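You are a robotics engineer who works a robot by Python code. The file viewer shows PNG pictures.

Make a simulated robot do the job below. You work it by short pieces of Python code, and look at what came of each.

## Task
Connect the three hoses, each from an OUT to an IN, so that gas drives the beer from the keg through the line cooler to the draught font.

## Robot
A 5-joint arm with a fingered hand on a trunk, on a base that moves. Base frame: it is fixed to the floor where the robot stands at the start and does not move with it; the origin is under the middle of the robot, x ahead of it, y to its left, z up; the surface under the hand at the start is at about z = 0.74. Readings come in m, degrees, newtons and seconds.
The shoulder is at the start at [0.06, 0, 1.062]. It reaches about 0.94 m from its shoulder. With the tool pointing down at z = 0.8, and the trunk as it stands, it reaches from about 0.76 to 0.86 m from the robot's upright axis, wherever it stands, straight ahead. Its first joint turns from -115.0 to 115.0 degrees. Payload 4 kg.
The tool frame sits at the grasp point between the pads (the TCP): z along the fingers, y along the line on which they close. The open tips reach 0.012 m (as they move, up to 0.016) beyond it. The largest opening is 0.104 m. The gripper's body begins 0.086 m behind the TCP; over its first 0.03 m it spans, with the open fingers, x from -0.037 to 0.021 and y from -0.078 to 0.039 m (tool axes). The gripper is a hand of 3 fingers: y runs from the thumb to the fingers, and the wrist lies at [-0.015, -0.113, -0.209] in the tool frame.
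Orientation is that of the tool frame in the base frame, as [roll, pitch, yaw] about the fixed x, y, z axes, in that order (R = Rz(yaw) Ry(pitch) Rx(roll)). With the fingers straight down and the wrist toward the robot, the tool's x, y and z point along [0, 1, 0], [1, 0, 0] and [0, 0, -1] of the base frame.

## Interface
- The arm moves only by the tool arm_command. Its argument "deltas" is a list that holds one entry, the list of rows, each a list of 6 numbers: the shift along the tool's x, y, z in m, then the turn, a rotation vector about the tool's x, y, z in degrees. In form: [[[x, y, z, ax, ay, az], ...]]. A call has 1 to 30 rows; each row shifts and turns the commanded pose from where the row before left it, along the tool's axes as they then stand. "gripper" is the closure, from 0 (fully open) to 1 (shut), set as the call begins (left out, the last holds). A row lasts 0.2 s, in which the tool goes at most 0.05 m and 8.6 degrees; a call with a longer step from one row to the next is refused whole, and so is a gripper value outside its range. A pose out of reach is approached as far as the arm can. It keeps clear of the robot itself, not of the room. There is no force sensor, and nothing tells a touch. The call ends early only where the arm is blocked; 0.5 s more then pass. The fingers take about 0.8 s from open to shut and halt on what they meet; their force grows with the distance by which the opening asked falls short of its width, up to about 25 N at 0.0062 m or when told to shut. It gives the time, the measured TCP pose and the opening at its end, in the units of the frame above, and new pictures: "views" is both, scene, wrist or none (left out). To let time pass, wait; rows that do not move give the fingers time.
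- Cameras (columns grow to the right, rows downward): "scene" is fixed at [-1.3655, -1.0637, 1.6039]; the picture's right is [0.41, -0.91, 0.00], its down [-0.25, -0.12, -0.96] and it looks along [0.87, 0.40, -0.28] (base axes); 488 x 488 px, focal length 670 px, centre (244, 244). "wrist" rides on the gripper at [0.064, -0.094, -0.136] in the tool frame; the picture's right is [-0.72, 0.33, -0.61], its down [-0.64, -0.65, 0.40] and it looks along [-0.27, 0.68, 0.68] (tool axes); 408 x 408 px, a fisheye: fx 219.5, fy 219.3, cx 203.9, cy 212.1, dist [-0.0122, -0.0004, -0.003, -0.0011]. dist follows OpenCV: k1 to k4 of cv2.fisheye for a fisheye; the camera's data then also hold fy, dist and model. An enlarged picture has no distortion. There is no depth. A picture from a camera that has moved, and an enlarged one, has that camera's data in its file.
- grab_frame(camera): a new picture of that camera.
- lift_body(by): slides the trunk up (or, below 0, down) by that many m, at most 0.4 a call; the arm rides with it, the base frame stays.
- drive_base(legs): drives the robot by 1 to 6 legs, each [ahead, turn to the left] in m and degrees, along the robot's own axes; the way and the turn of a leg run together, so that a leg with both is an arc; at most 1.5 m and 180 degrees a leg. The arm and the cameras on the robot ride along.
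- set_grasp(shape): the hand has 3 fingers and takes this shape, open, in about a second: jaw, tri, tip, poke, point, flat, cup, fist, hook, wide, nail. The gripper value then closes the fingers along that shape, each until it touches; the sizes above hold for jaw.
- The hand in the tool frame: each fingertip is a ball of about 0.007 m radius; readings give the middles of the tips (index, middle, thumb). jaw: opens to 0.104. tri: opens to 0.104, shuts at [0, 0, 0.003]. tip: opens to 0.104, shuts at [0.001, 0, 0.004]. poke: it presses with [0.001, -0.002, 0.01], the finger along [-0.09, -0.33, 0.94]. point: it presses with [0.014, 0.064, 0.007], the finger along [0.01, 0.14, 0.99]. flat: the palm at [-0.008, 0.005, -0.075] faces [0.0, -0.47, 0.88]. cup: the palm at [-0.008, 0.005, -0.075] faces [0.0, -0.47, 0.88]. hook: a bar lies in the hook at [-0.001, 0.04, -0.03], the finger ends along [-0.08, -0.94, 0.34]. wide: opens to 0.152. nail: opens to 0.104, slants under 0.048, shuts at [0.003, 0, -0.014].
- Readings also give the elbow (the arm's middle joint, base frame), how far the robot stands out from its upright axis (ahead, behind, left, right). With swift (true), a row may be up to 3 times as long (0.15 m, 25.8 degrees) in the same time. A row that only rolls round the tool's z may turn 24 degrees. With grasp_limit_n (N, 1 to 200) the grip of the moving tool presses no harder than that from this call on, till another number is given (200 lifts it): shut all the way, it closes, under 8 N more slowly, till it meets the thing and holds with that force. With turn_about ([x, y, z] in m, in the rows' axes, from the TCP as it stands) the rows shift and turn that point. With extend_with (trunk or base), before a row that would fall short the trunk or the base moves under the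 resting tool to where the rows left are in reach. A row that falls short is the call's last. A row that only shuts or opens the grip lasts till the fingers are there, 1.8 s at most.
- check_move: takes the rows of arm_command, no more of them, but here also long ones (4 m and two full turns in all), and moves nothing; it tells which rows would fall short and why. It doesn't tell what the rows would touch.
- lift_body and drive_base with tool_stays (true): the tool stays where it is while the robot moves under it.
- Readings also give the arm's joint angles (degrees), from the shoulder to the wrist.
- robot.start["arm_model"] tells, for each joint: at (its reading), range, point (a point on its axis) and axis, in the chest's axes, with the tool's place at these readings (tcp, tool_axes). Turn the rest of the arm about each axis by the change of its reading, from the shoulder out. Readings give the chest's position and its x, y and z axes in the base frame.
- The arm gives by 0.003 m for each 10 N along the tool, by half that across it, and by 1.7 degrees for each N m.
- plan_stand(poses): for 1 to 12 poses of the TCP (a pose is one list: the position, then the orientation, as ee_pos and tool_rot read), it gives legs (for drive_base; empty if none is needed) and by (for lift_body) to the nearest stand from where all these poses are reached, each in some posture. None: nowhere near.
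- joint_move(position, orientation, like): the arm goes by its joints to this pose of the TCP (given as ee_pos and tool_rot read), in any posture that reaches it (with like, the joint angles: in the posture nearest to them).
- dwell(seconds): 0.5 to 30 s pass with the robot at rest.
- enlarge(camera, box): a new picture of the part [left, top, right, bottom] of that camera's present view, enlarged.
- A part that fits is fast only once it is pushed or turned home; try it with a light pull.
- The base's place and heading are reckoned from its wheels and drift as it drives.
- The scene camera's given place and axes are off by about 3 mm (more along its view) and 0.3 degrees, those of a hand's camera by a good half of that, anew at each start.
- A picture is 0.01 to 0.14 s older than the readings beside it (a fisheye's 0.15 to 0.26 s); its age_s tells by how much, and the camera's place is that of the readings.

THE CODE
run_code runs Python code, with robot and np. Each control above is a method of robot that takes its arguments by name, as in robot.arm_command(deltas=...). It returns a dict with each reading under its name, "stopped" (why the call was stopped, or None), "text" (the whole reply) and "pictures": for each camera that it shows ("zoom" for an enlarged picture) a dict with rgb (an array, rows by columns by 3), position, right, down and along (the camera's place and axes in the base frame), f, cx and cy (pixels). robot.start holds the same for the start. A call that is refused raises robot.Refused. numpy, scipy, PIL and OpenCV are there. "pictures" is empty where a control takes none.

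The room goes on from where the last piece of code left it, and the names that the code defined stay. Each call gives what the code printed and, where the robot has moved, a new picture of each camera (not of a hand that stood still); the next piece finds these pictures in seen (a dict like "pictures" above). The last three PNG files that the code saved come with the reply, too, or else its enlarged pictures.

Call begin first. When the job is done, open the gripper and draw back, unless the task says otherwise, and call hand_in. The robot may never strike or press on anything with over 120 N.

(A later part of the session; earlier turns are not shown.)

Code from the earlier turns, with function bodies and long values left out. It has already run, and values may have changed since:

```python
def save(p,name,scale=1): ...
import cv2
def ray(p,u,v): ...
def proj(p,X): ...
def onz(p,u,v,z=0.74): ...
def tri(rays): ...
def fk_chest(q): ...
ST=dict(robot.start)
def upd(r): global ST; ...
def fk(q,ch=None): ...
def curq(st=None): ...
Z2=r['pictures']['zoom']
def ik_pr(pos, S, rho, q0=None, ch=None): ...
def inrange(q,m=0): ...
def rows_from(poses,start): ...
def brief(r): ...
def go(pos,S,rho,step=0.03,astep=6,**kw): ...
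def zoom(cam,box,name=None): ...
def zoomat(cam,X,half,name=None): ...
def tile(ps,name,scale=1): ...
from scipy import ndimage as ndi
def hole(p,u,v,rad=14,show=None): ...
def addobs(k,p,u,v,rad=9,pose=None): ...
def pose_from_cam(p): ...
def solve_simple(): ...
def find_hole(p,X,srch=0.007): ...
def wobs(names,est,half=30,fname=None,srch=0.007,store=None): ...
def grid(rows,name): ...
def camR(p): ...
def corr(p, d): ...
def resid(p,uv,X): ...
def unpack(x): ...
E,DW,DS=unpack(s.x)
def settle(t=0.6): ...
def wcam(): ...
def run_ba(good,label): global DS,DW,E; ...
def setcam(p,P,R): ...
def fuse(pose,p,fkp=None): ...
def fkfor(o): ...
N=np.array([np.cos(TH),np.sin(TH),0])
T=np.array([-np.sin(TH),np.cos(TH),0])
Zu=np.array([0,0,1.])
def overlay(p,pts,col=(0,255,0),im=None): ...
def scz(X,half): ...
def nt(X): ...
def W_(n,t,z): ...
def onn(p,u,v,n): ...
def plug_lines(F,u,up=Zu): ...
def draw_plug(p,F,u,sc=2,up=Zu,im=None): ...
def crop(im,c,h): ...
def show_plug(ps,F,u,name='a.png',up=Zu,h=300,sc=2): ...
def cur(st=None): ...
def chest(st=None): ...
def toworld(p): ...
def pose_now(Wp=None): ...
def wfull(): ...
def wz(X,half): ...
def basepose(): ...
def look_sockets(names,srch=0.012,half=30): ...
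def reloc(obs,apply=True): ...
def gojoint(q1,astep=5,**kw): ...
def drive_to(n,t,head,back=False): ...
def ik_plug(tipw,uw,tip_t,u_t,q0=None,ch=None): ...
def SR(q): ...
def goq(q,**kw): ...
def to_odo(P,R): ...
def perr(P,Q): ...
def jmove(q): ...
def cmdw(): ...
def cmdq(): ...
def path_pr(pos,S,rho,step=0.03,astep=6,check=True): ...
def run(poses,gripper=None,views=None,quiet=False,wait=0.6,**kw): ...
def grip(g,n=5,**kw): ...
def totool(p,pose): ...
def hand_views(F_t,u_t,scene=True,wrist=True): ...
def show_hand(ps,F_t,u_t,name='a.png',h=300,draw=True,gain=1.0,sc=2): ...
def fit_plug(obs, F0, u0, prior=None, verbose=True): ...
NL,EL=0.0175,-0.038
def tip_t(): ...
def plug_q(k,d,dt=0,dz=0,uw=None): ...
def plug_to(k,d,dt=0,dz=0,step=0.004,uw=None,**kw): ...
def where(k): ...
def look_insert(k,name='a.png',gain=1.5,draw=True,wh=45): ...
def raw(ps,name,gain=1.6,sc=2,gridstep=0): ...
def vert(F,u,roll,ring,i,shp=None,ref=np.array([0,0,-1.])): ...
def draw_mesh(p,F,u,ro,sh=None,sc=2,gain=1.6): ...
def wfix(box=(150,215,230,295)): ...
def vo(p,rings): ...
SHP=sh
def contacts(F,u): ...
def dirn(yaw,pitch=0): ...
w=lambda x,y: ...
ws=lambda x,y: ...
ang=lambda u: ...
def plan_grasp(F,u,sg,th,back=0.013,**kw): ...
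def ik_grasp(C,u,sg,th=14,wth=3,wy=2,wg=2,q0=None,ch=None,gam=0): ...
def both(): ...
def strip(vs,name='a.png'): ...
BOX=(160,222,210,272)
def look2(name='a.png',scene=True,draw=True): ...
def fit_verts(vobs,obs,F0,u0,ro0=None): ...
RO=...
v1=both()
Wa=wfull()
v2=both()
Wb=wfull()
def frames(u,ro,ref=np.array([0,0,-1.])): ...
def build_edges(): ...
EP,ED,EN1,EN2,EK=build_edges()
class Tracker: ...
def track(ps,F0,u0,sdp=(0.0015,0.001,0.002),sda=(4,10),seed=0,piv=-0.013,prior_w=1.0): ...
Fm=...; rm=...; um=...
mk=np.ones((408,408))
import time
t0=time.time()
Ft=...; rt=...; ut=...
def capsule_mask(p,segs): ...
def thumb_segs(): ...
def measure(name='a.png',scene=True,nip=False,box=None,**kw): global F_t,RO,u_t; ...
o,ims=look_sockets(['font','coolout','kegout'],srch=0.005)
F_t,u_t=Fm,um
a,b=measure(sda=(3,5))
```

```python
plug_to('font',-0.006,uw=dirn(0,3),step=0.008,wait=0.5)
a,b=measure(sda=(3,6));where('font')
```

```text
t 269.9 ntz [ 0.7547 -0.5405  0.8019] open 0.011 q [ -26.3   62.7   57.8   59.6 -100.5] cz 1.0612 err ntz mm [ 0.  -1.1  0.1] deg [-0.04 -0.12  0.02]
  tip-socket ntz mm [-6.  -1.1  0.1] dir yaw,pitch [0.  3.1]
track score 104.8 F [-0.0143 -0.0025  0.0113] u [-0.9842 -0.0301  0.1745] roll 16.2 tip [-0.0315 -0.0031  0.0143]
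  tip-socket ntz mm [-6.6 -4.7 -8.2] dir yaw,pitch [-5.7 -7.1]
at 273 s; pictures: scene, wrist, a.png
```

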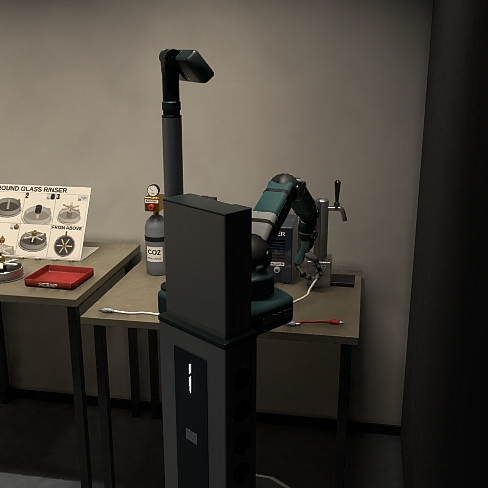

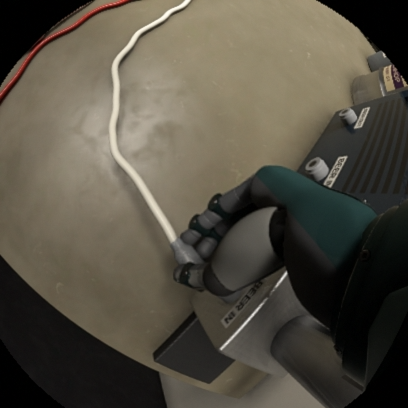

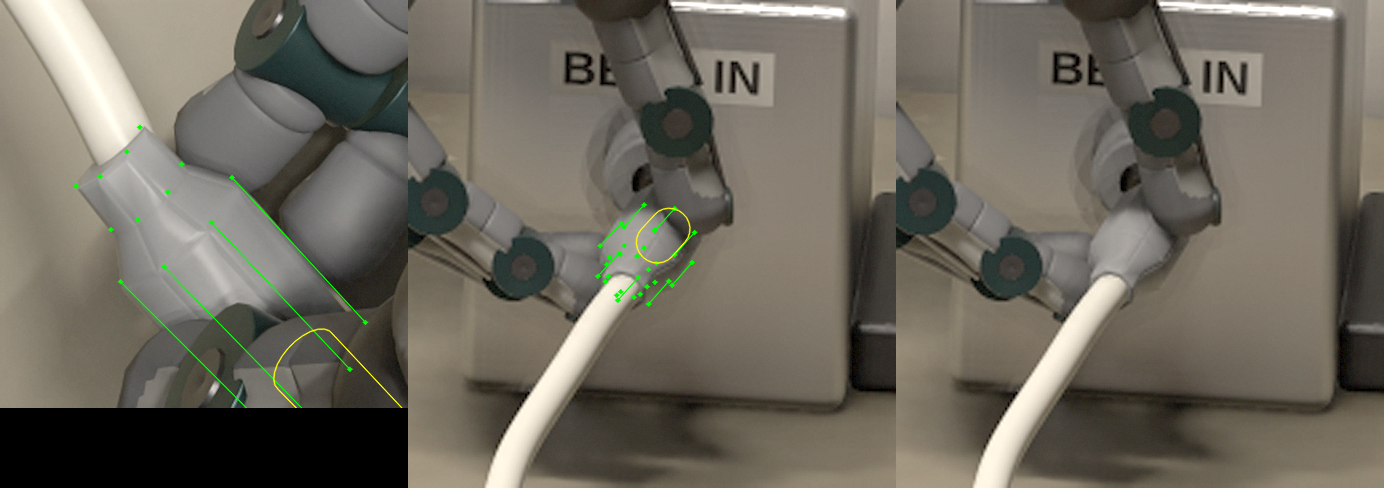

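```python
def shift(dn=0,dt=0,dz=0,step=0.004,**kw):
    P,R=cmdw();tp=P+R@tip_t();uw=R@u_t;d=N*dn+T*dt+Zu*dz
    n=max(1,int(np.ceil(np.linalg.norm(d)/step)));q=cmdq();poses=[]
    for i in range(1,n+1):
        q,e=ik_plug(tp+d*i/n,uw,tip_t(),u_t,q);assert e<0.05 and inrange(q,0.5),(q,e);poses.append(fk(q))
    return run(poses,**kw)
shift(0.001,0.004,0.005,wait=1.5)
a,b=look2(draw=False);print(ST['fingertips'])
```

```text
t 277.0 ntz [ 0.7544 -0.5367  0.8064] open 0.011 q [ -26.6   62.3   57.9   60.  -100.1] cz 1.0612 err ntz mm [-0.7 -1.2 -0.8] deg [-0.01 -0.08 -0.  ]
[[0.0102, 0.0116, 0.0047], [-0.0081, 0.012, 0.0042], [0.0004, -0.0176, 0.003]]
at 277 s; pictures: scene, wrist, a.png
```

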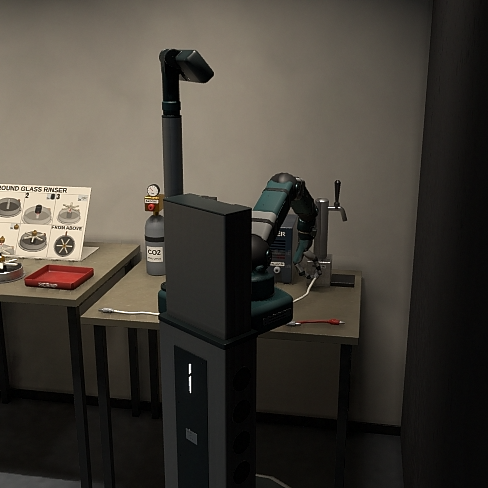

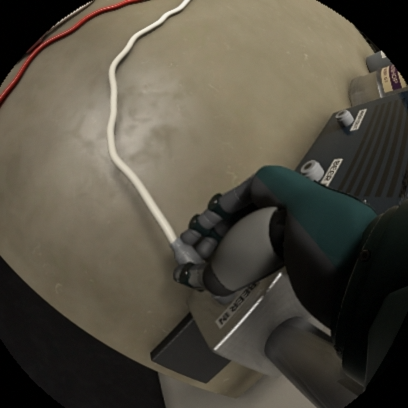

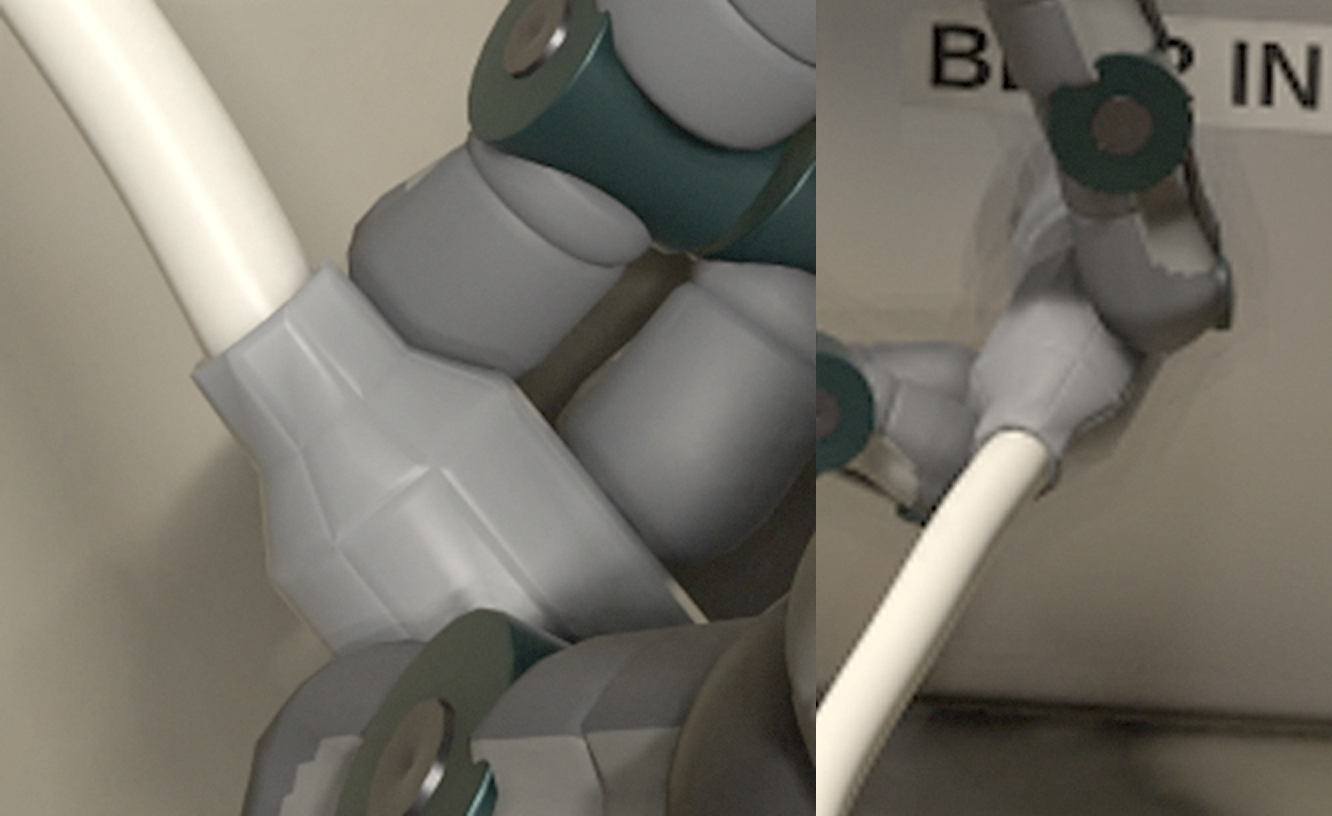

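```python
F_t,u_t,RO=fit_verts(vo(b,[[(193,377),(227,357),(287,315),(327,263)],[(262,470),(300,455),(362,400),(407,347)],[(273,570),(335,545),(437,467),(502,378)]]),[(a,ws(1012,462),EL,0.0006),(a,ws(1052,390),-0.026,0.0006),(a,ws(1090,325),0,0.002)],F_t,u_t)
contacts(F_t,u_t);where('font')
tile([draw_mesh(b,F_t,u_t,RO,sc=1),draw_mesh(a,F_t,u_t,RO,sc=1)],'a.png')
```

```text
cost 21.3 F [-0.0177 -0.0062  0.0069] u [-0.9797 -0.2001  0.0106] roll 24.8 tip [-0.0348 -0.0097  0.0071] sd [0.2 0.6 0.7 0.9 1.3]
index s -30.9 radial 12.0 [-2.4 11.6 -1.8]
middle s -13.1 radial 16.1 [-3.2 15.5 -2.5]
thumb s -15.5 radial 15.3 [  2.9 -14.5  -3.7]
  tip-socket ntz mm [-2.9 -1.6  5.7] dir yaw,pitch [-7.9  6.2]
at 279 s; pictures: a.png
```

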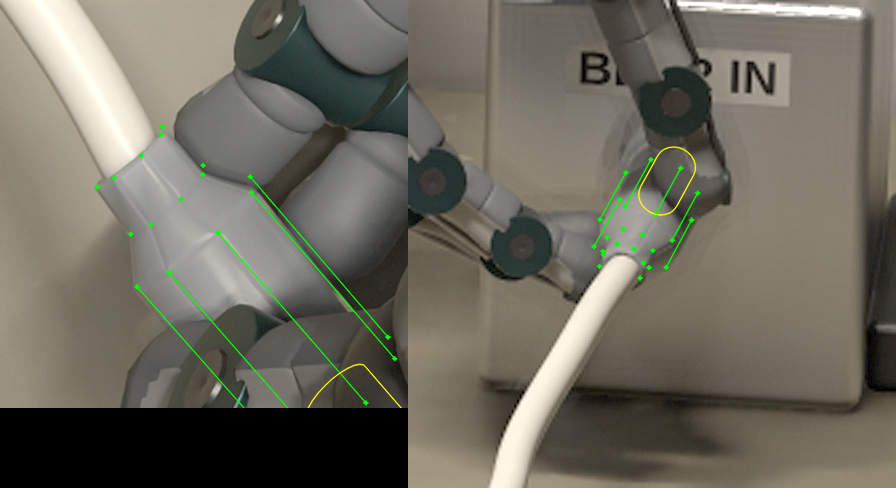

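```python
plug_to('font',-0.004,dt=0.001,dz=0.0007,uw=dirn(-3,2),step=0.003,wait=1.0)
a,b=look2();print(ST['fingertips'])
```

```text
t 283.7 ntz [ 0.7523 -0.537   0.8025] open 0.011 q [ -26.6   65.2   52.7   66.3 -105.1] cz 1.0612 err ntz mm [-0.3 -0.4 -0.2] deg [-0.03 -0.24 -0.11]
  tip-socket ntz mm [-4.3  0.5  0.7] dir yaw,pitch [-3.1  2.2]
[[0.0085, 0.0111, 0.0049], [-0.0081, 0.012, 0.0042], [0.0, -0.0175, 0.0028]]
at 284 s; pictures: scene, wrist, a.png
```

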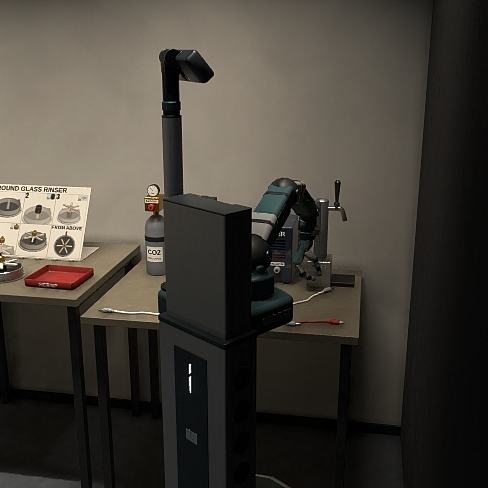

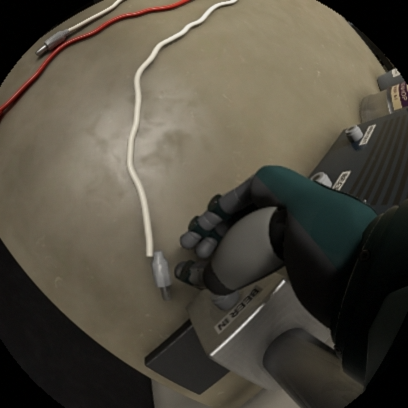

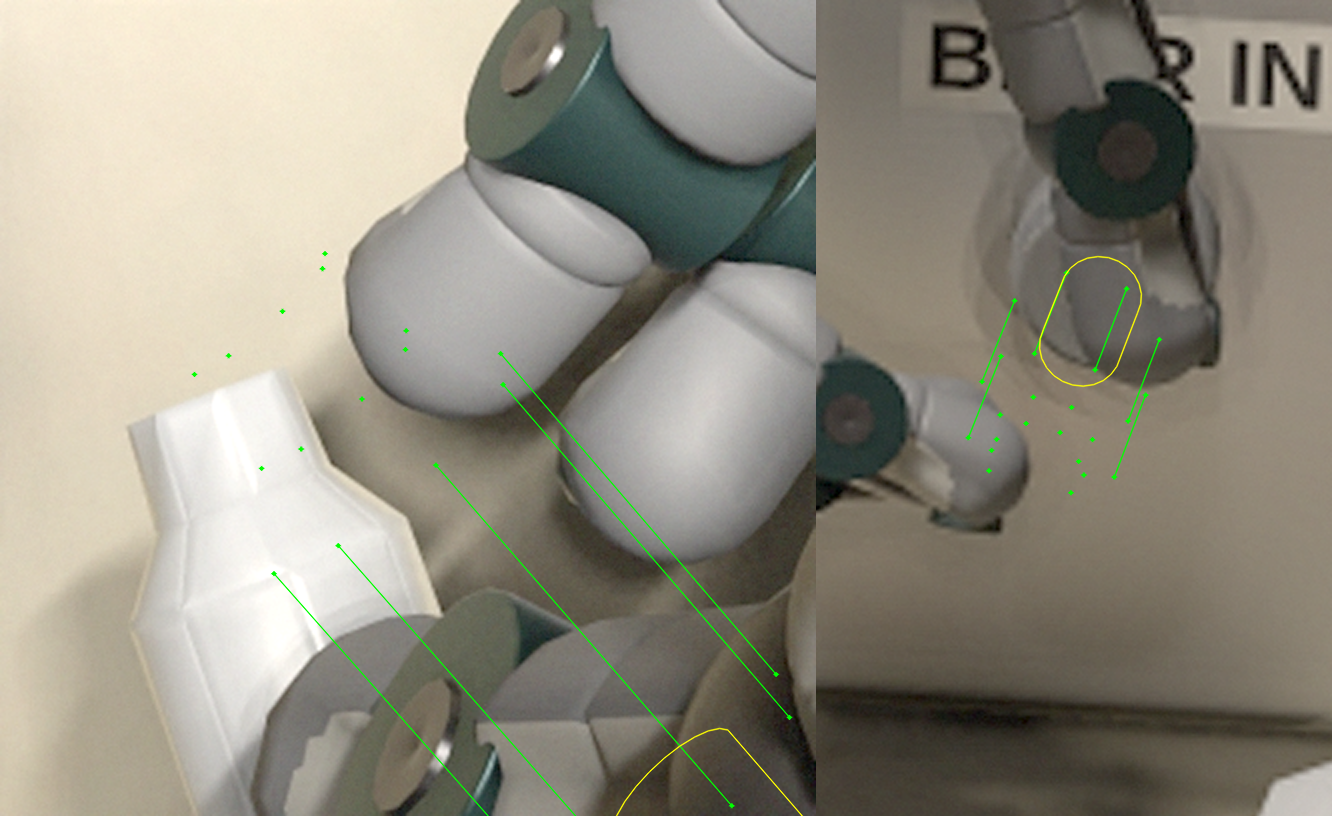

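```python
go(W_(0.68,-0.55,0.83),180,-95,step=0.02,wait=0,quiet=True)
go(W_(0.66,-0.57,0.85),150,-45,gripper=0.6)
X=W_(0.72,-0.60,0.75)
a=scz(X,24);b=wz(X,70);raw([a,b],'a.png',sc=1)
```

```text
t 289.4 ntz [ 0.6594 -0.5711  0.8497] open 0.0405 q [-19.2  32.9 108.8   8.5 -45.1] cz 1.0612 err ntz mm [-0.8 -1.  -0.2] deg [-0.06  0.14 -0.04]
at 289 s; pictures: scene, wrist, a.png
```

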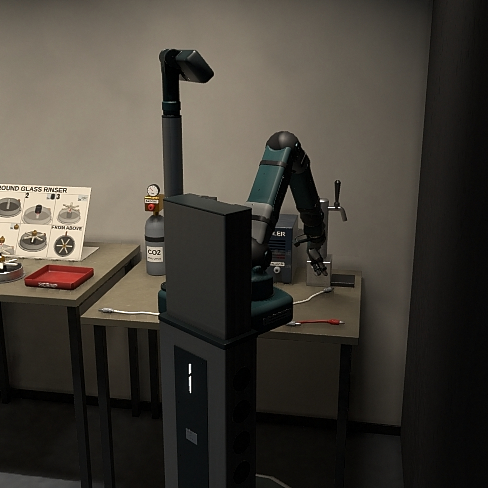

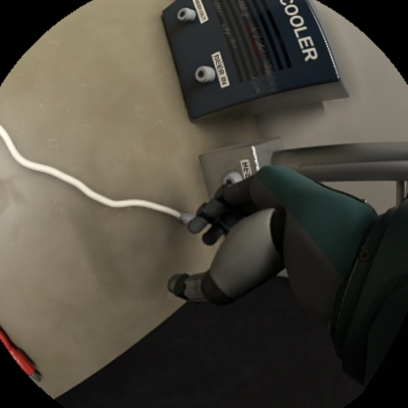

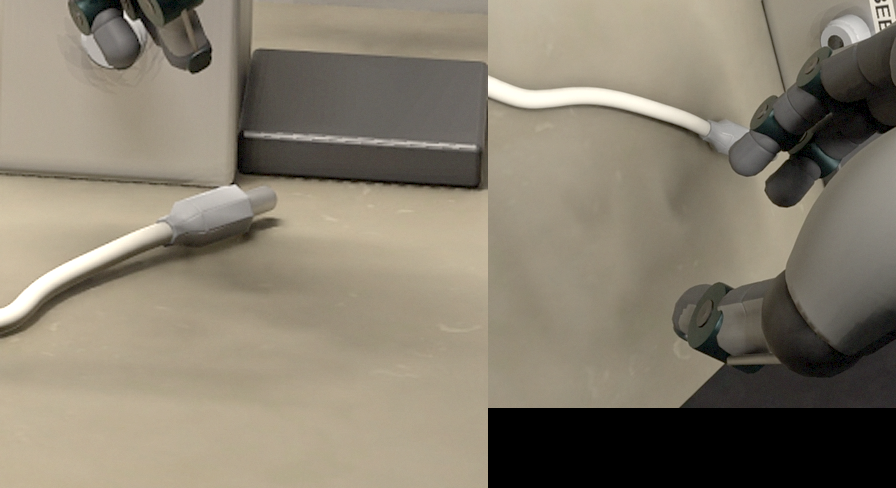

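```python
F,u=fit_plug([(a,(267,198),NL,.0005),(a,(168,233),EL,.0005),(b,(216,131),EL,.0004)],X,dirn(-40),prior=lambda F,u:[u[2]/0.02,(F[2]-0.7494)/0.0005])
print(nt(F),ang(u))
qg=plan_grasp(F,u,-1,30,back=0.024,wth=0.5,wy=4,wg=1);Pg,Rg=fk(qg)
print([nt(Pg+Rg@np.array(f)) for f in ST['fingertips']])
qh,_=ik_pr(Pg+[0,0,0.03]-N*0.01,*SR(qg));goq(qh,quiet=True,wait=0);jmove(qh)
go(Pg,*SR(qg),step=0.006)
b0=wfix();grip(1.0,n=5,grasp_limit_n=10)
b1=wfix()
qm,_=ik_pr(W_(0.62,-0.585,0.756),141,-20)
go(W_(0.64,-0.585,0.7565),141,-22,step=0.012,astep=4);b2=wfix()
raw([b0,b1,b2],'a.png',sc=1)
```

```text
F [ 0.88   -0.3987  0.7494] u [ 0.9191 -0.3941 -0.0004] res mm [0.  0.7 0.4] sd [0.7 0.4 0.4 0.8 0.6]
[ 0.7616 -0.5944  0.7494] -36.8
[-20.8429  51.7592 100.1126 -17.3129 -47.4946] {'yawmis': 31.4, 'gamma': -2.2, 'theta': 30.4, 'ok': 1.0, 'e': 0.0} TCP [ 0.7423 -0.5781  0.7568] ball z [0.7478, 0.7574, 0.7549]
[array([ 0.7659, -0.5623,  0.7479]), array([ 0.7709, -0.5759,  0.7572]), array([ 0.7161, -0.5907,  0.755 ])]
t 291.2 pos [0.8309, -0.4121, 0.7866] rot [-177.2, 31.6, 125.4] open 0.0405 q [-20.5  46.7 103.7 -15.7 -47.5] chest [0.1544, -0.3484, 1.0612] base [0.1558, -0.3484, -22.9] 
  err [-0.6187 -0.8957 -0.8259] [-0.0245  0.1707 -0.1013]
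t 294.1 ntz [ 0.7408 -0.5756  0.7557] open 0.0403 q [-21.   51.8 100.5 -18.2 -46.9] cz 1.0617 err ntz mm [-1.7  2.6  0.2] deg [ 0.34 -0.6  -0.28]
open 0.0083 [[0.0086, 0.005, 0.0038], [-0.0087, 0.0088, 0.003], [-0.0001, -0.014, 0.0032]] 
t 300.0 ntz [ 0.6422 -0.5868  0.7591] open 0.0074 q [-15.5  43.3 116.  -18.6 -22.1] cz 1.062 err ntz mm [ 1.9 -1.2  2. ] deg [-0.2  -0.34  0.09]
at 300 s; pictures: scene, wrist, a.png
```

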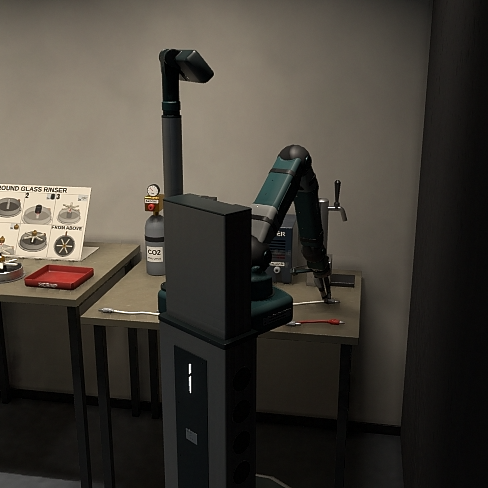

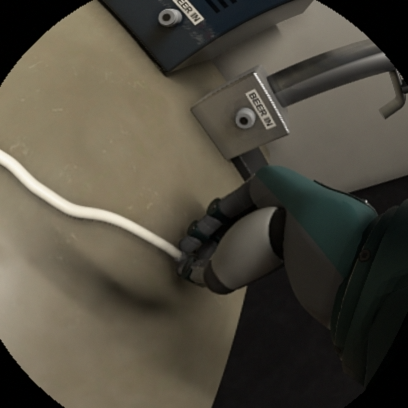

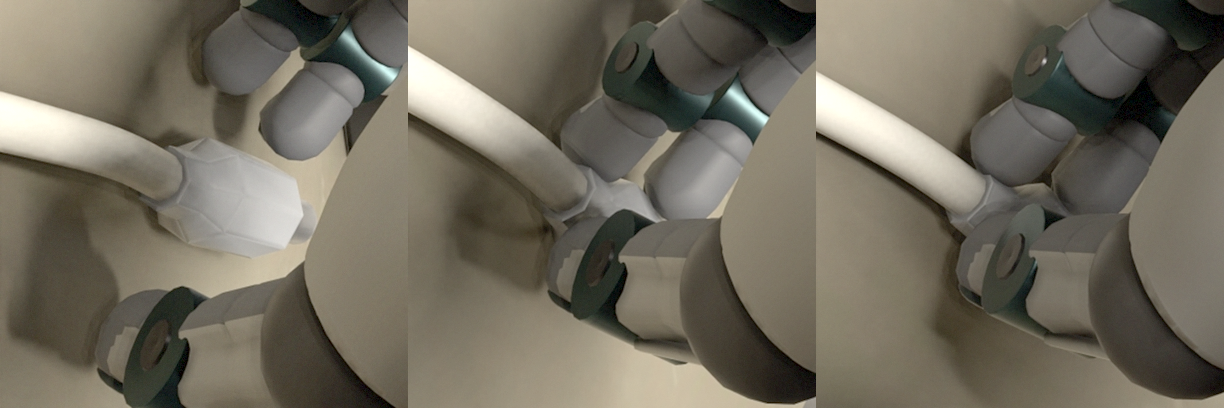

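```python
go(W_(0.535,-0.535,0.7565),143,12,step=0.012,astep=4)
grip(0.6,n=3)
go(W_(0.545,-0.535,0.80),143,0,step=0.01)
X=W_(0.53,-0.555,0.75)
a=scz(X,16);b=wz(X,45);raw([a,b],'a.png',sc=1)
```

```text
t 302.9 ntz [ 0.5358 -0.5372  0.7604] open 0.0069 q [-14.1  35.9 137.8 -31.1  11.5] cz 1.0621 err ntz mm [ 0.6 -2.   4.2] deg [-0.43 -0.3   0.33]
open 0.0434 [[0.0085, 0.027, 0.004], [-0.0094, 0.0274, 0.004], [0.0, -0.0297, 0.0028]] 
t 307.2 ntz [ 0.5458 -0.5357  0.7996] open 0.0434 q [-15.6  28.3 137.  -22.3  -0.1] cz 1.062 err ntz mm [ 1.  -1.  -0.1] deg [-0.04  0.1   0.02]
at 307 s; pictures: scene, wrist, a.png
```

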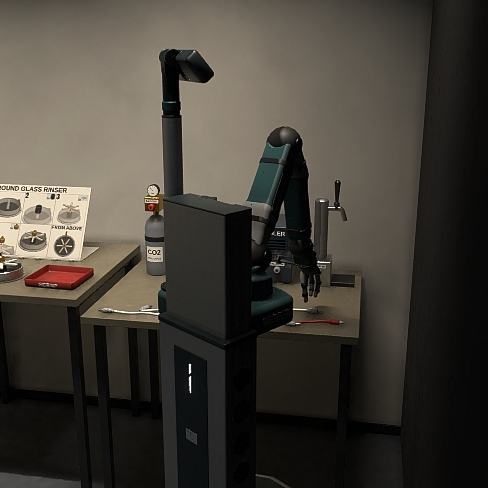

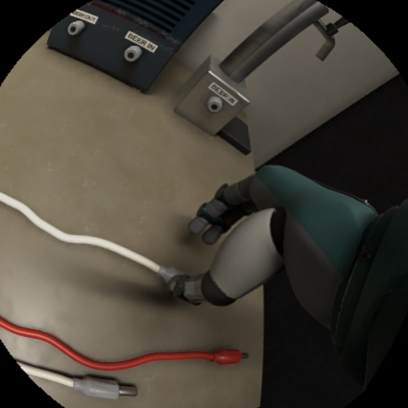

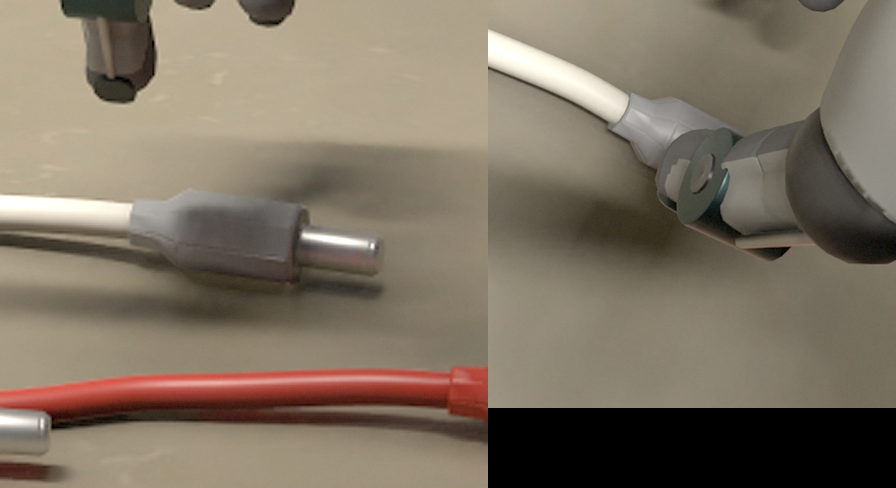

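```python
F,u=fit_plug([(a,(379,257),NL,.0005),(a,(134,223),EL,.0005),(b,(135,110),EL,.0004)],X,dirn(-100),prior=lambda F,u:[u[2]/0.02,(F[2]-0.7494)/0.0005])
print(nt(F),ang(u))
GC=np.array([0,-0.002,0.0036]);ZT=0.7403
qg=plan_grasp(F,u,-1,0,back=0.012,wth=0.5,wy=4,wg=0.5,gam=2);Pg,Rg=fk(qg)
qh,_=ik_pr(Pg+[0,0,0.03],*SR(qg));jmove(qh)
go(Pg+T*0.001,*SR(qg),step=0.005)
grip(1.0,n=6,grasp_limit_n=8)
grip(1.0,n=3,grasp_limit_n=18)
F_t=np.array([-0.012,-0.003,0.003]);u_t=np.array([-1.,0,0])
v1=both()
go(Pg+[0,0,0.02],*SR(qg),step=0.005);print(ST['fingertips'])
v2=both()
go(Pg+[0,0,0.025]+N*0.03,160,-45,wait=2.0);print(ST['fingertips'])
v3=both();strip([v1,v2,v3])
```

```text
F [ 0.6532 -0.4255  0.7489] u [ 0.0581 -0.9983  0.0065] res mm [0.5 0.1 0.4] sd [1.1 0.3 0.4 1.7 0.7]
[ 0.5348 -0.5672  0.7489] -100.3
[-12.6882  38.2744 136.0268 -33.2432   0.2191] {'yawmis': 12.4, 'gamma': 1.9, 'theta': 0.3, 'ok': 1.0, 'e': 0.0} TCP [ 0.5387 -0.5561  0.751 ] ball z [0.7473, 0.7473, 0.7475]
t 307.9 pos [0.6386, -0.4309, 0.7811] rot [178.1, -0.3, 79.7] open 0.0434 q [-12.8  32.3 137.6 -28.8   0.5] chest [0.1543, -0.347, 1.062] base [0.1558, -0.3484, -22.9] 
  err [ 0.1544 -0.4829  0.1067] [ 0.0881  0.0331 -0.1312]
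t 310.7 ntz [ 0.54   -0.5554  0.7547] open 0.0432 q [-12.8  37.9 136.1 -32.7   0.4] cz 1.0621 err ntz mm [ 0.4 -0.4  2.6] deg [ 0.18  0.14 -0.18]
open 0.0123 [[0.0086, 0.0099, 0.0037], [-0.0073, 0.0135, 0.0043], [-0.0002, -0.0177, 0.0034]] 
open 0.0122 [[0.0089, 0.0107, 0.0035], [-0.0073, 0.0135, 0.0043], [-0.0002, -0.0161, 0.0037]] 
t 317.0 ntz [ 0.5388 -0.5561  0.7706] open 0.0122 q [-12.7  34.3 137.1 -30.3   0.3] cz 1.062 err ntz mm [ 0.1 -0.  -0. ] deg [ 0.03  0.04 -0.1 ]
[[0.0089, 0.0107, 0.0035], [-0.0073, 0.0135, 0.0043], [0.0011, -0.0158, 0.0036]]
t 321.9 ntz [ 0.5693 -0.557   0.7759] open 0.0102 q [-17.7  36.  118.8   5.3 -45.2] cz 1.062 err ntz mm [-0.3 -1.3 -0.3] deg [-0.    0.19  0.1 ]
[[0.0089, 0.0107, 0.0035], [-0.0075, 0.0127, 0.0029], [0.0005, -0.016, 0.0041]]
at 322 s; pictures: scene, wrist, a.png
```

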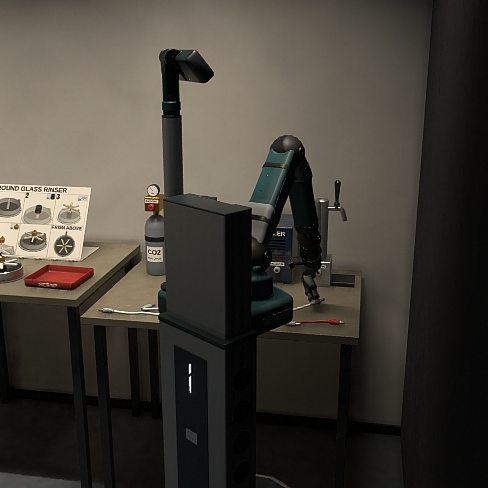

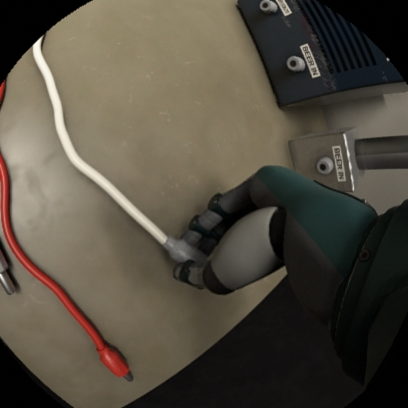

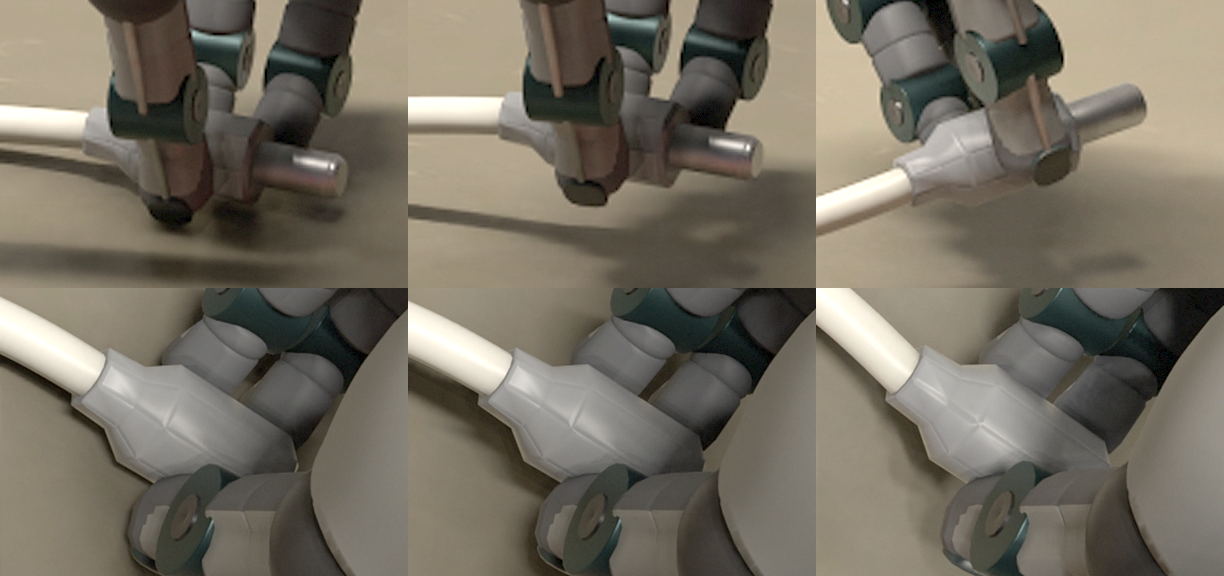

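```python
F_t=np.array([-0.0125,-0.0015,0.002]);u_t=np.array([-1.,0.12,0.02]);u_t/=np.linalg.norm(u_t)
go(W_(0.66,-0.59,0.795),175,-55,wait=0,quiet=True)
plug_to('font',-0.025,dt=-0.085,dz=-0.005,uw=dirn(-38,0),step=0.02,wait=0.5)
v1=both()
plug_to('font',-0.02,uw=dirn(-2,1),step=0.015,wait=0,quiet=True)
plug_to('font',-0.012,uw=dirn(-2,1),step=0.008,wait=0.5)
v2=both();strip([v3,v1,v2],'b.png')
a,b=look2(draw=False);print(ST['fingertips'])
```

```text
t 327.8 ntz [ 0.7459 -0.6097  0.7931] open 0.0098 q [-18.9  65.2  53.9  55.4 -63.3] cz 1.062 err ntz mm [-0.1  0.3 -0.9] deg [-0.04 -0.08 -0.09]
  tip-socket ntz mm [-25.2 -84.8  -5.9] dir yaw,pitch [-38.1   0.1]
  tip-socket ntz mm [-21.   -0.4  -1. ] dir yaw,pitch [-1.9  0.9]
t 332.4 ntz [ 0.7493 -0.543   0.7988] open 0.0094 q [-25.9  58.3  67.   48.7 -92.5] cz 1.062 err ntz mm [-1.4 -0.7 -0.1] deg [0.04 0.06 0.03]
  tip-socket ntz mm [-13.4  -0.7  -0.1] dir yaw,pitch [-2.   0.9]
[[0.0089, 0.0107, 0.0035], [-0.009, 0.0111, 0.0039], [0.0007, -0.0173, 0.0037]]
at 333 s; pictures: scene, wrist, b.png, a.png
```

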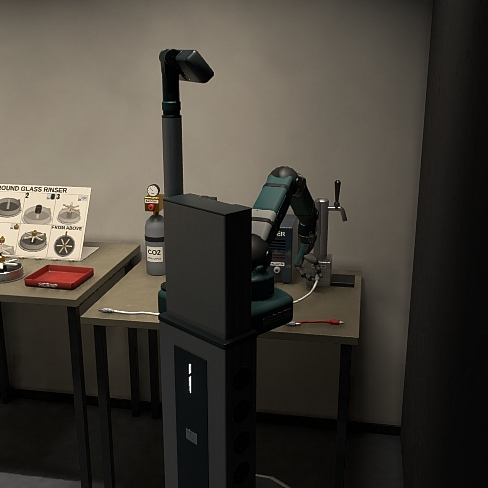

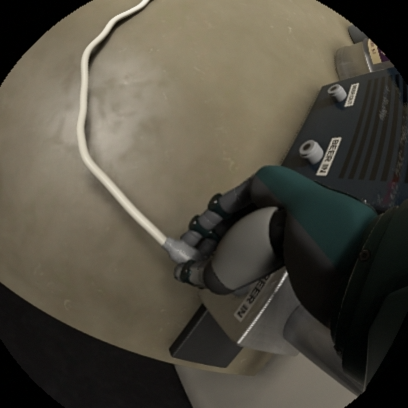

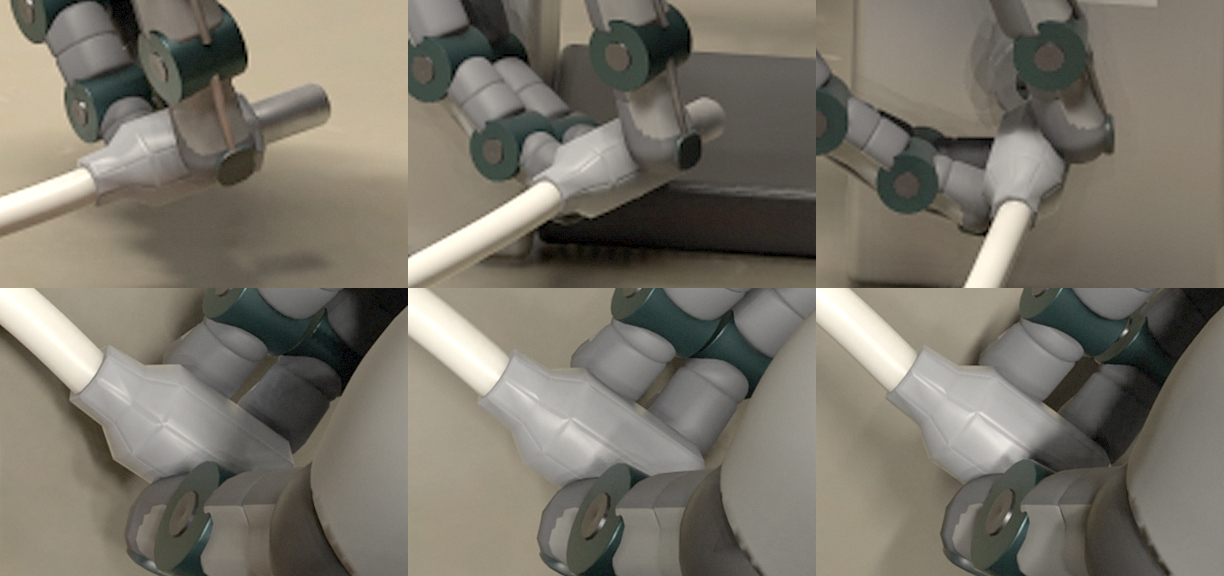

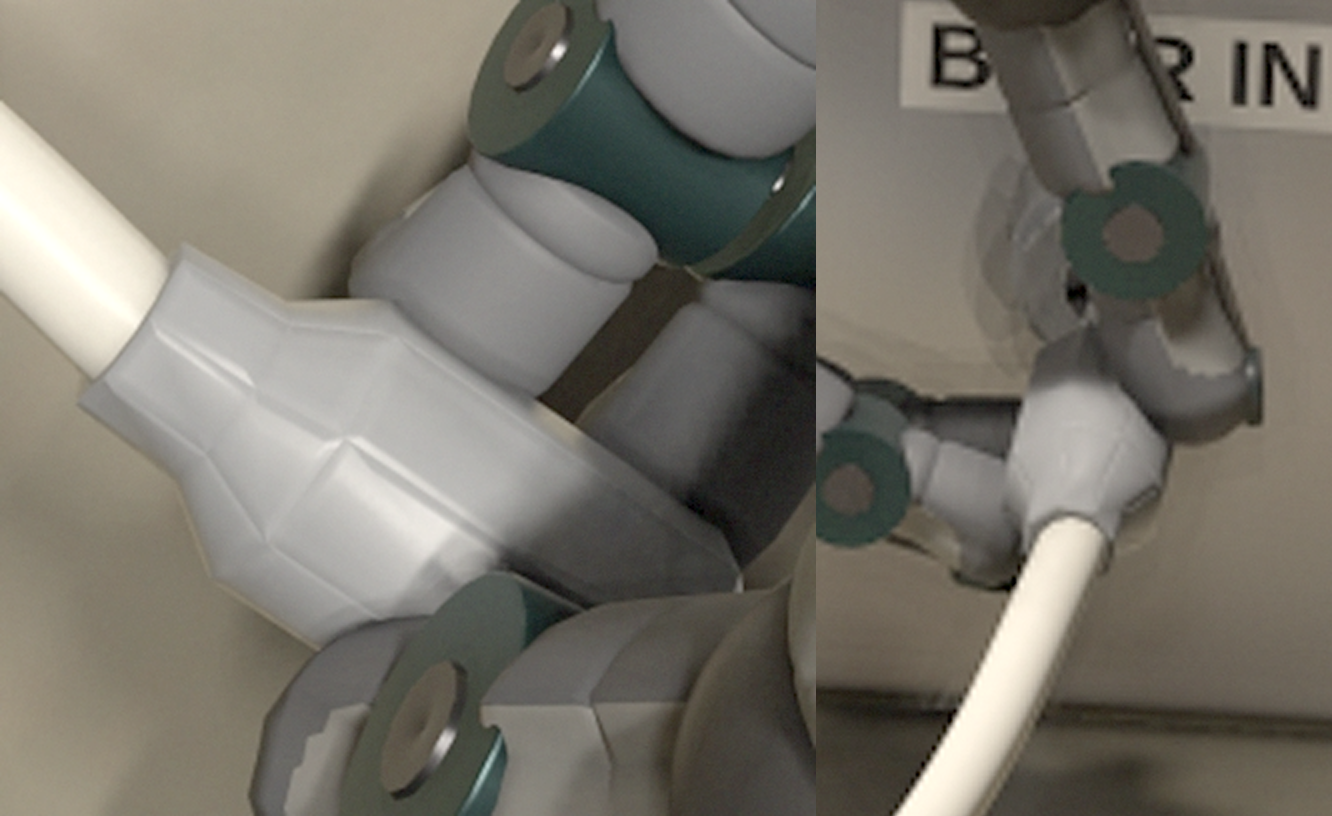

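```python
F_t,u_t,RO=fit_verts(vo(b,[[(80,405),(110,385),(155,325),(183,252)],[(177,478),(205,455),(255,395),(290,322)],[(217,577),(268,543),(350,438),(392,340)]]),[(a,ws(1068,553),EL,0.0005),(a,ws(1085,478),-0.026,0.0005),(v1[0],(341,218),NL,0.0007),(v1[0],(177,300),EL,0.0007)],F_t,u_t)
contacts(F_t,u_t);where('font')
tile([draw_mesh(b,F_t,u_t,RO,sc=1),draw_mesh(a,F_t,u_t,RO,sc=1),draw_mesh(v1[0],F_t,u_t,RO,sc=1)],'b.png')
plug_to('font',-0.004,dt=0.0006,dz=0.0003,uw=dirn(0,0),step=0.004,wait=0.5)
a,b=look2()
```

```text
cost 28.0 F [-0.0123 -0.0024  0.0039] u [-0.9952  0.0424 -0.0881] roll 23.8 tip [-0.0298 -0.0016  0.0024] sd [0.1 0.4 0.4 0.6 0.7]
index s -20.5 radial 14.2 [ 0.8 14.  -2.2]
middle s -2.7 radial 13.6 [ 0.6 13.6 -0.3]
thumb s -13.6 radial 14.4 [ -0.5 -14.3  -1.4]
  tip-socket ntz mm [-13.9  -2.4   1.2] dir yaw,pitch [-1.7  8.5]
t 338.0 ntz [ 0.7582 -0.5416  0.8018] open 0.0102 q [-26.2  66.9  49.5  65.9 -94. ] cz 1.062 err ntz mm [-0.7 -0.8 -0.5] deg [-0.02 -0.3   0.01]
  tip-socket ntz mm [-4.7 -0.2 -0. ] dir yaw,pitch [0.  0.3]
at 338 s; pictures: scene, wrist, b.png, a.png
```

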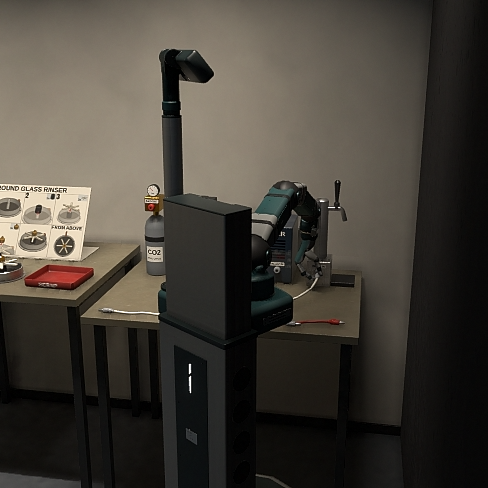

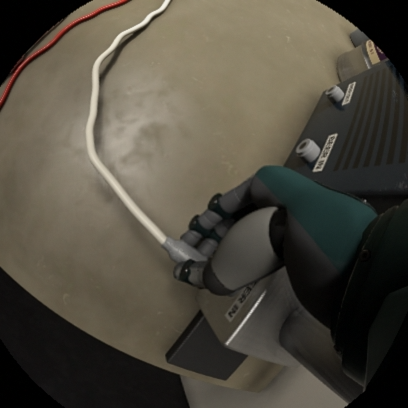

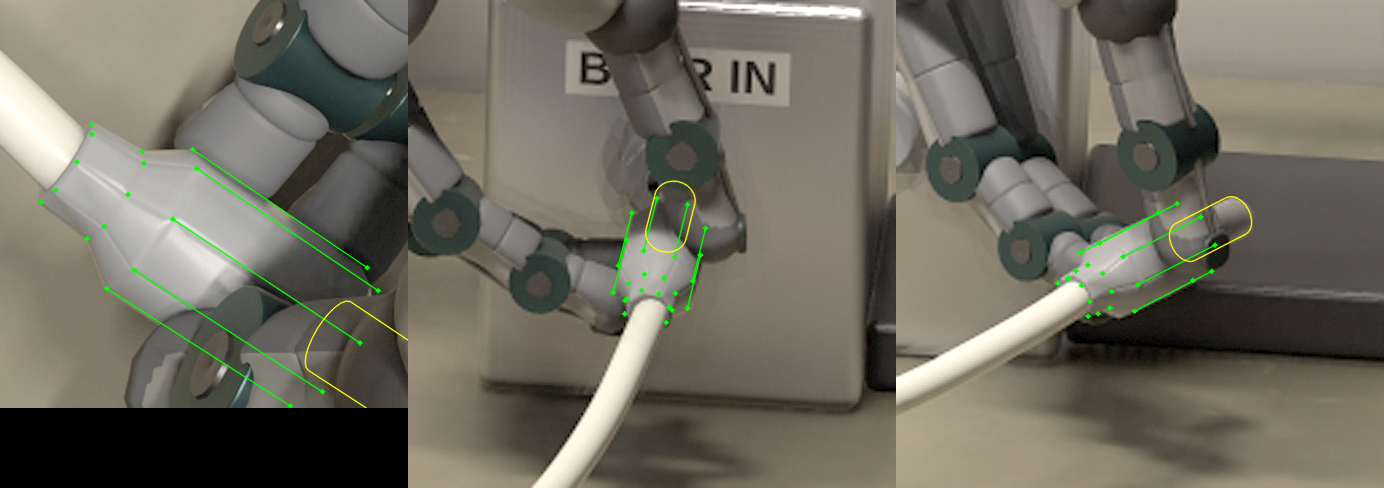

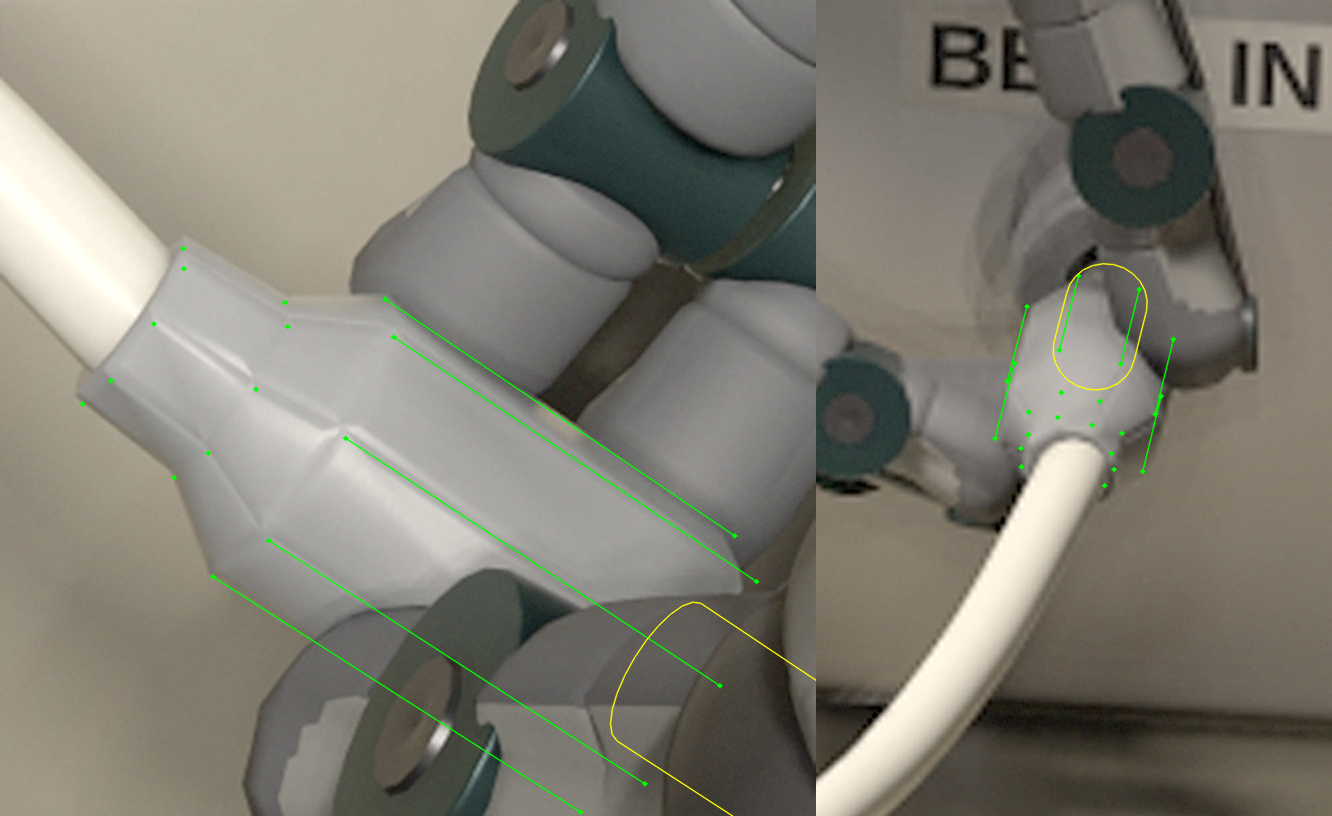

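```python
z2=corr(Z2,DS)
print('block front',nt(onz(z2,348,226,0.8384)),'col front',nt(onz(z2,355,206,0.8384)),'back',nt(onz(z2,380,177,0.8384)),'col L/R',nt(onn(z2,314,190,0.85)),nt(onn(z2,396,190,0.85)))
q=plug_q('font',0.0175,uw=dirn(0,1.5));P,R=fk(q);print('wrist ball',nt(P+R@[-0.015,-0.113,-0.209]),'housing',nt(P+R@(np.array([-0.015,0.028,-0.021])-0.165*np.array([0,.6018,.7987]))))
plug_to('font',0.006,dt=0.0008,dz=0.0003,uw=dirn(0,1),step=0.002,wait=0.5)
a,b=look2()
```

```text
block front [ 0.8071 -0.547   0.8384] col front [ 0.8484 -0.5481  0.8384] back [ 0.9123 -0.5588  0.8384] col L/R [ 0.85   -0.5223  0.8467] [ 0.85   -0.5728  0.8498]
wrist ball [ 0.8026 -0.5073  1.0356] housing [ 0.8012 -0.5076  0.9656]
t 342.6 ntz [ 0.7697 -0.5402  0.8005] open 0.0102 q [-26.4  69.5  44.6  67.9 -93.6] cz 1.062 err ntz mm [-0.1  0.2 -1.4] deg [ 0.01  0.4  -0.19]
  tip-socket ntz mm [ 5.9  0.9 -1.3] dir yaw,pitch [-0.2  0.6]
at 343 s; pictures: scene, wrist, a.png
```

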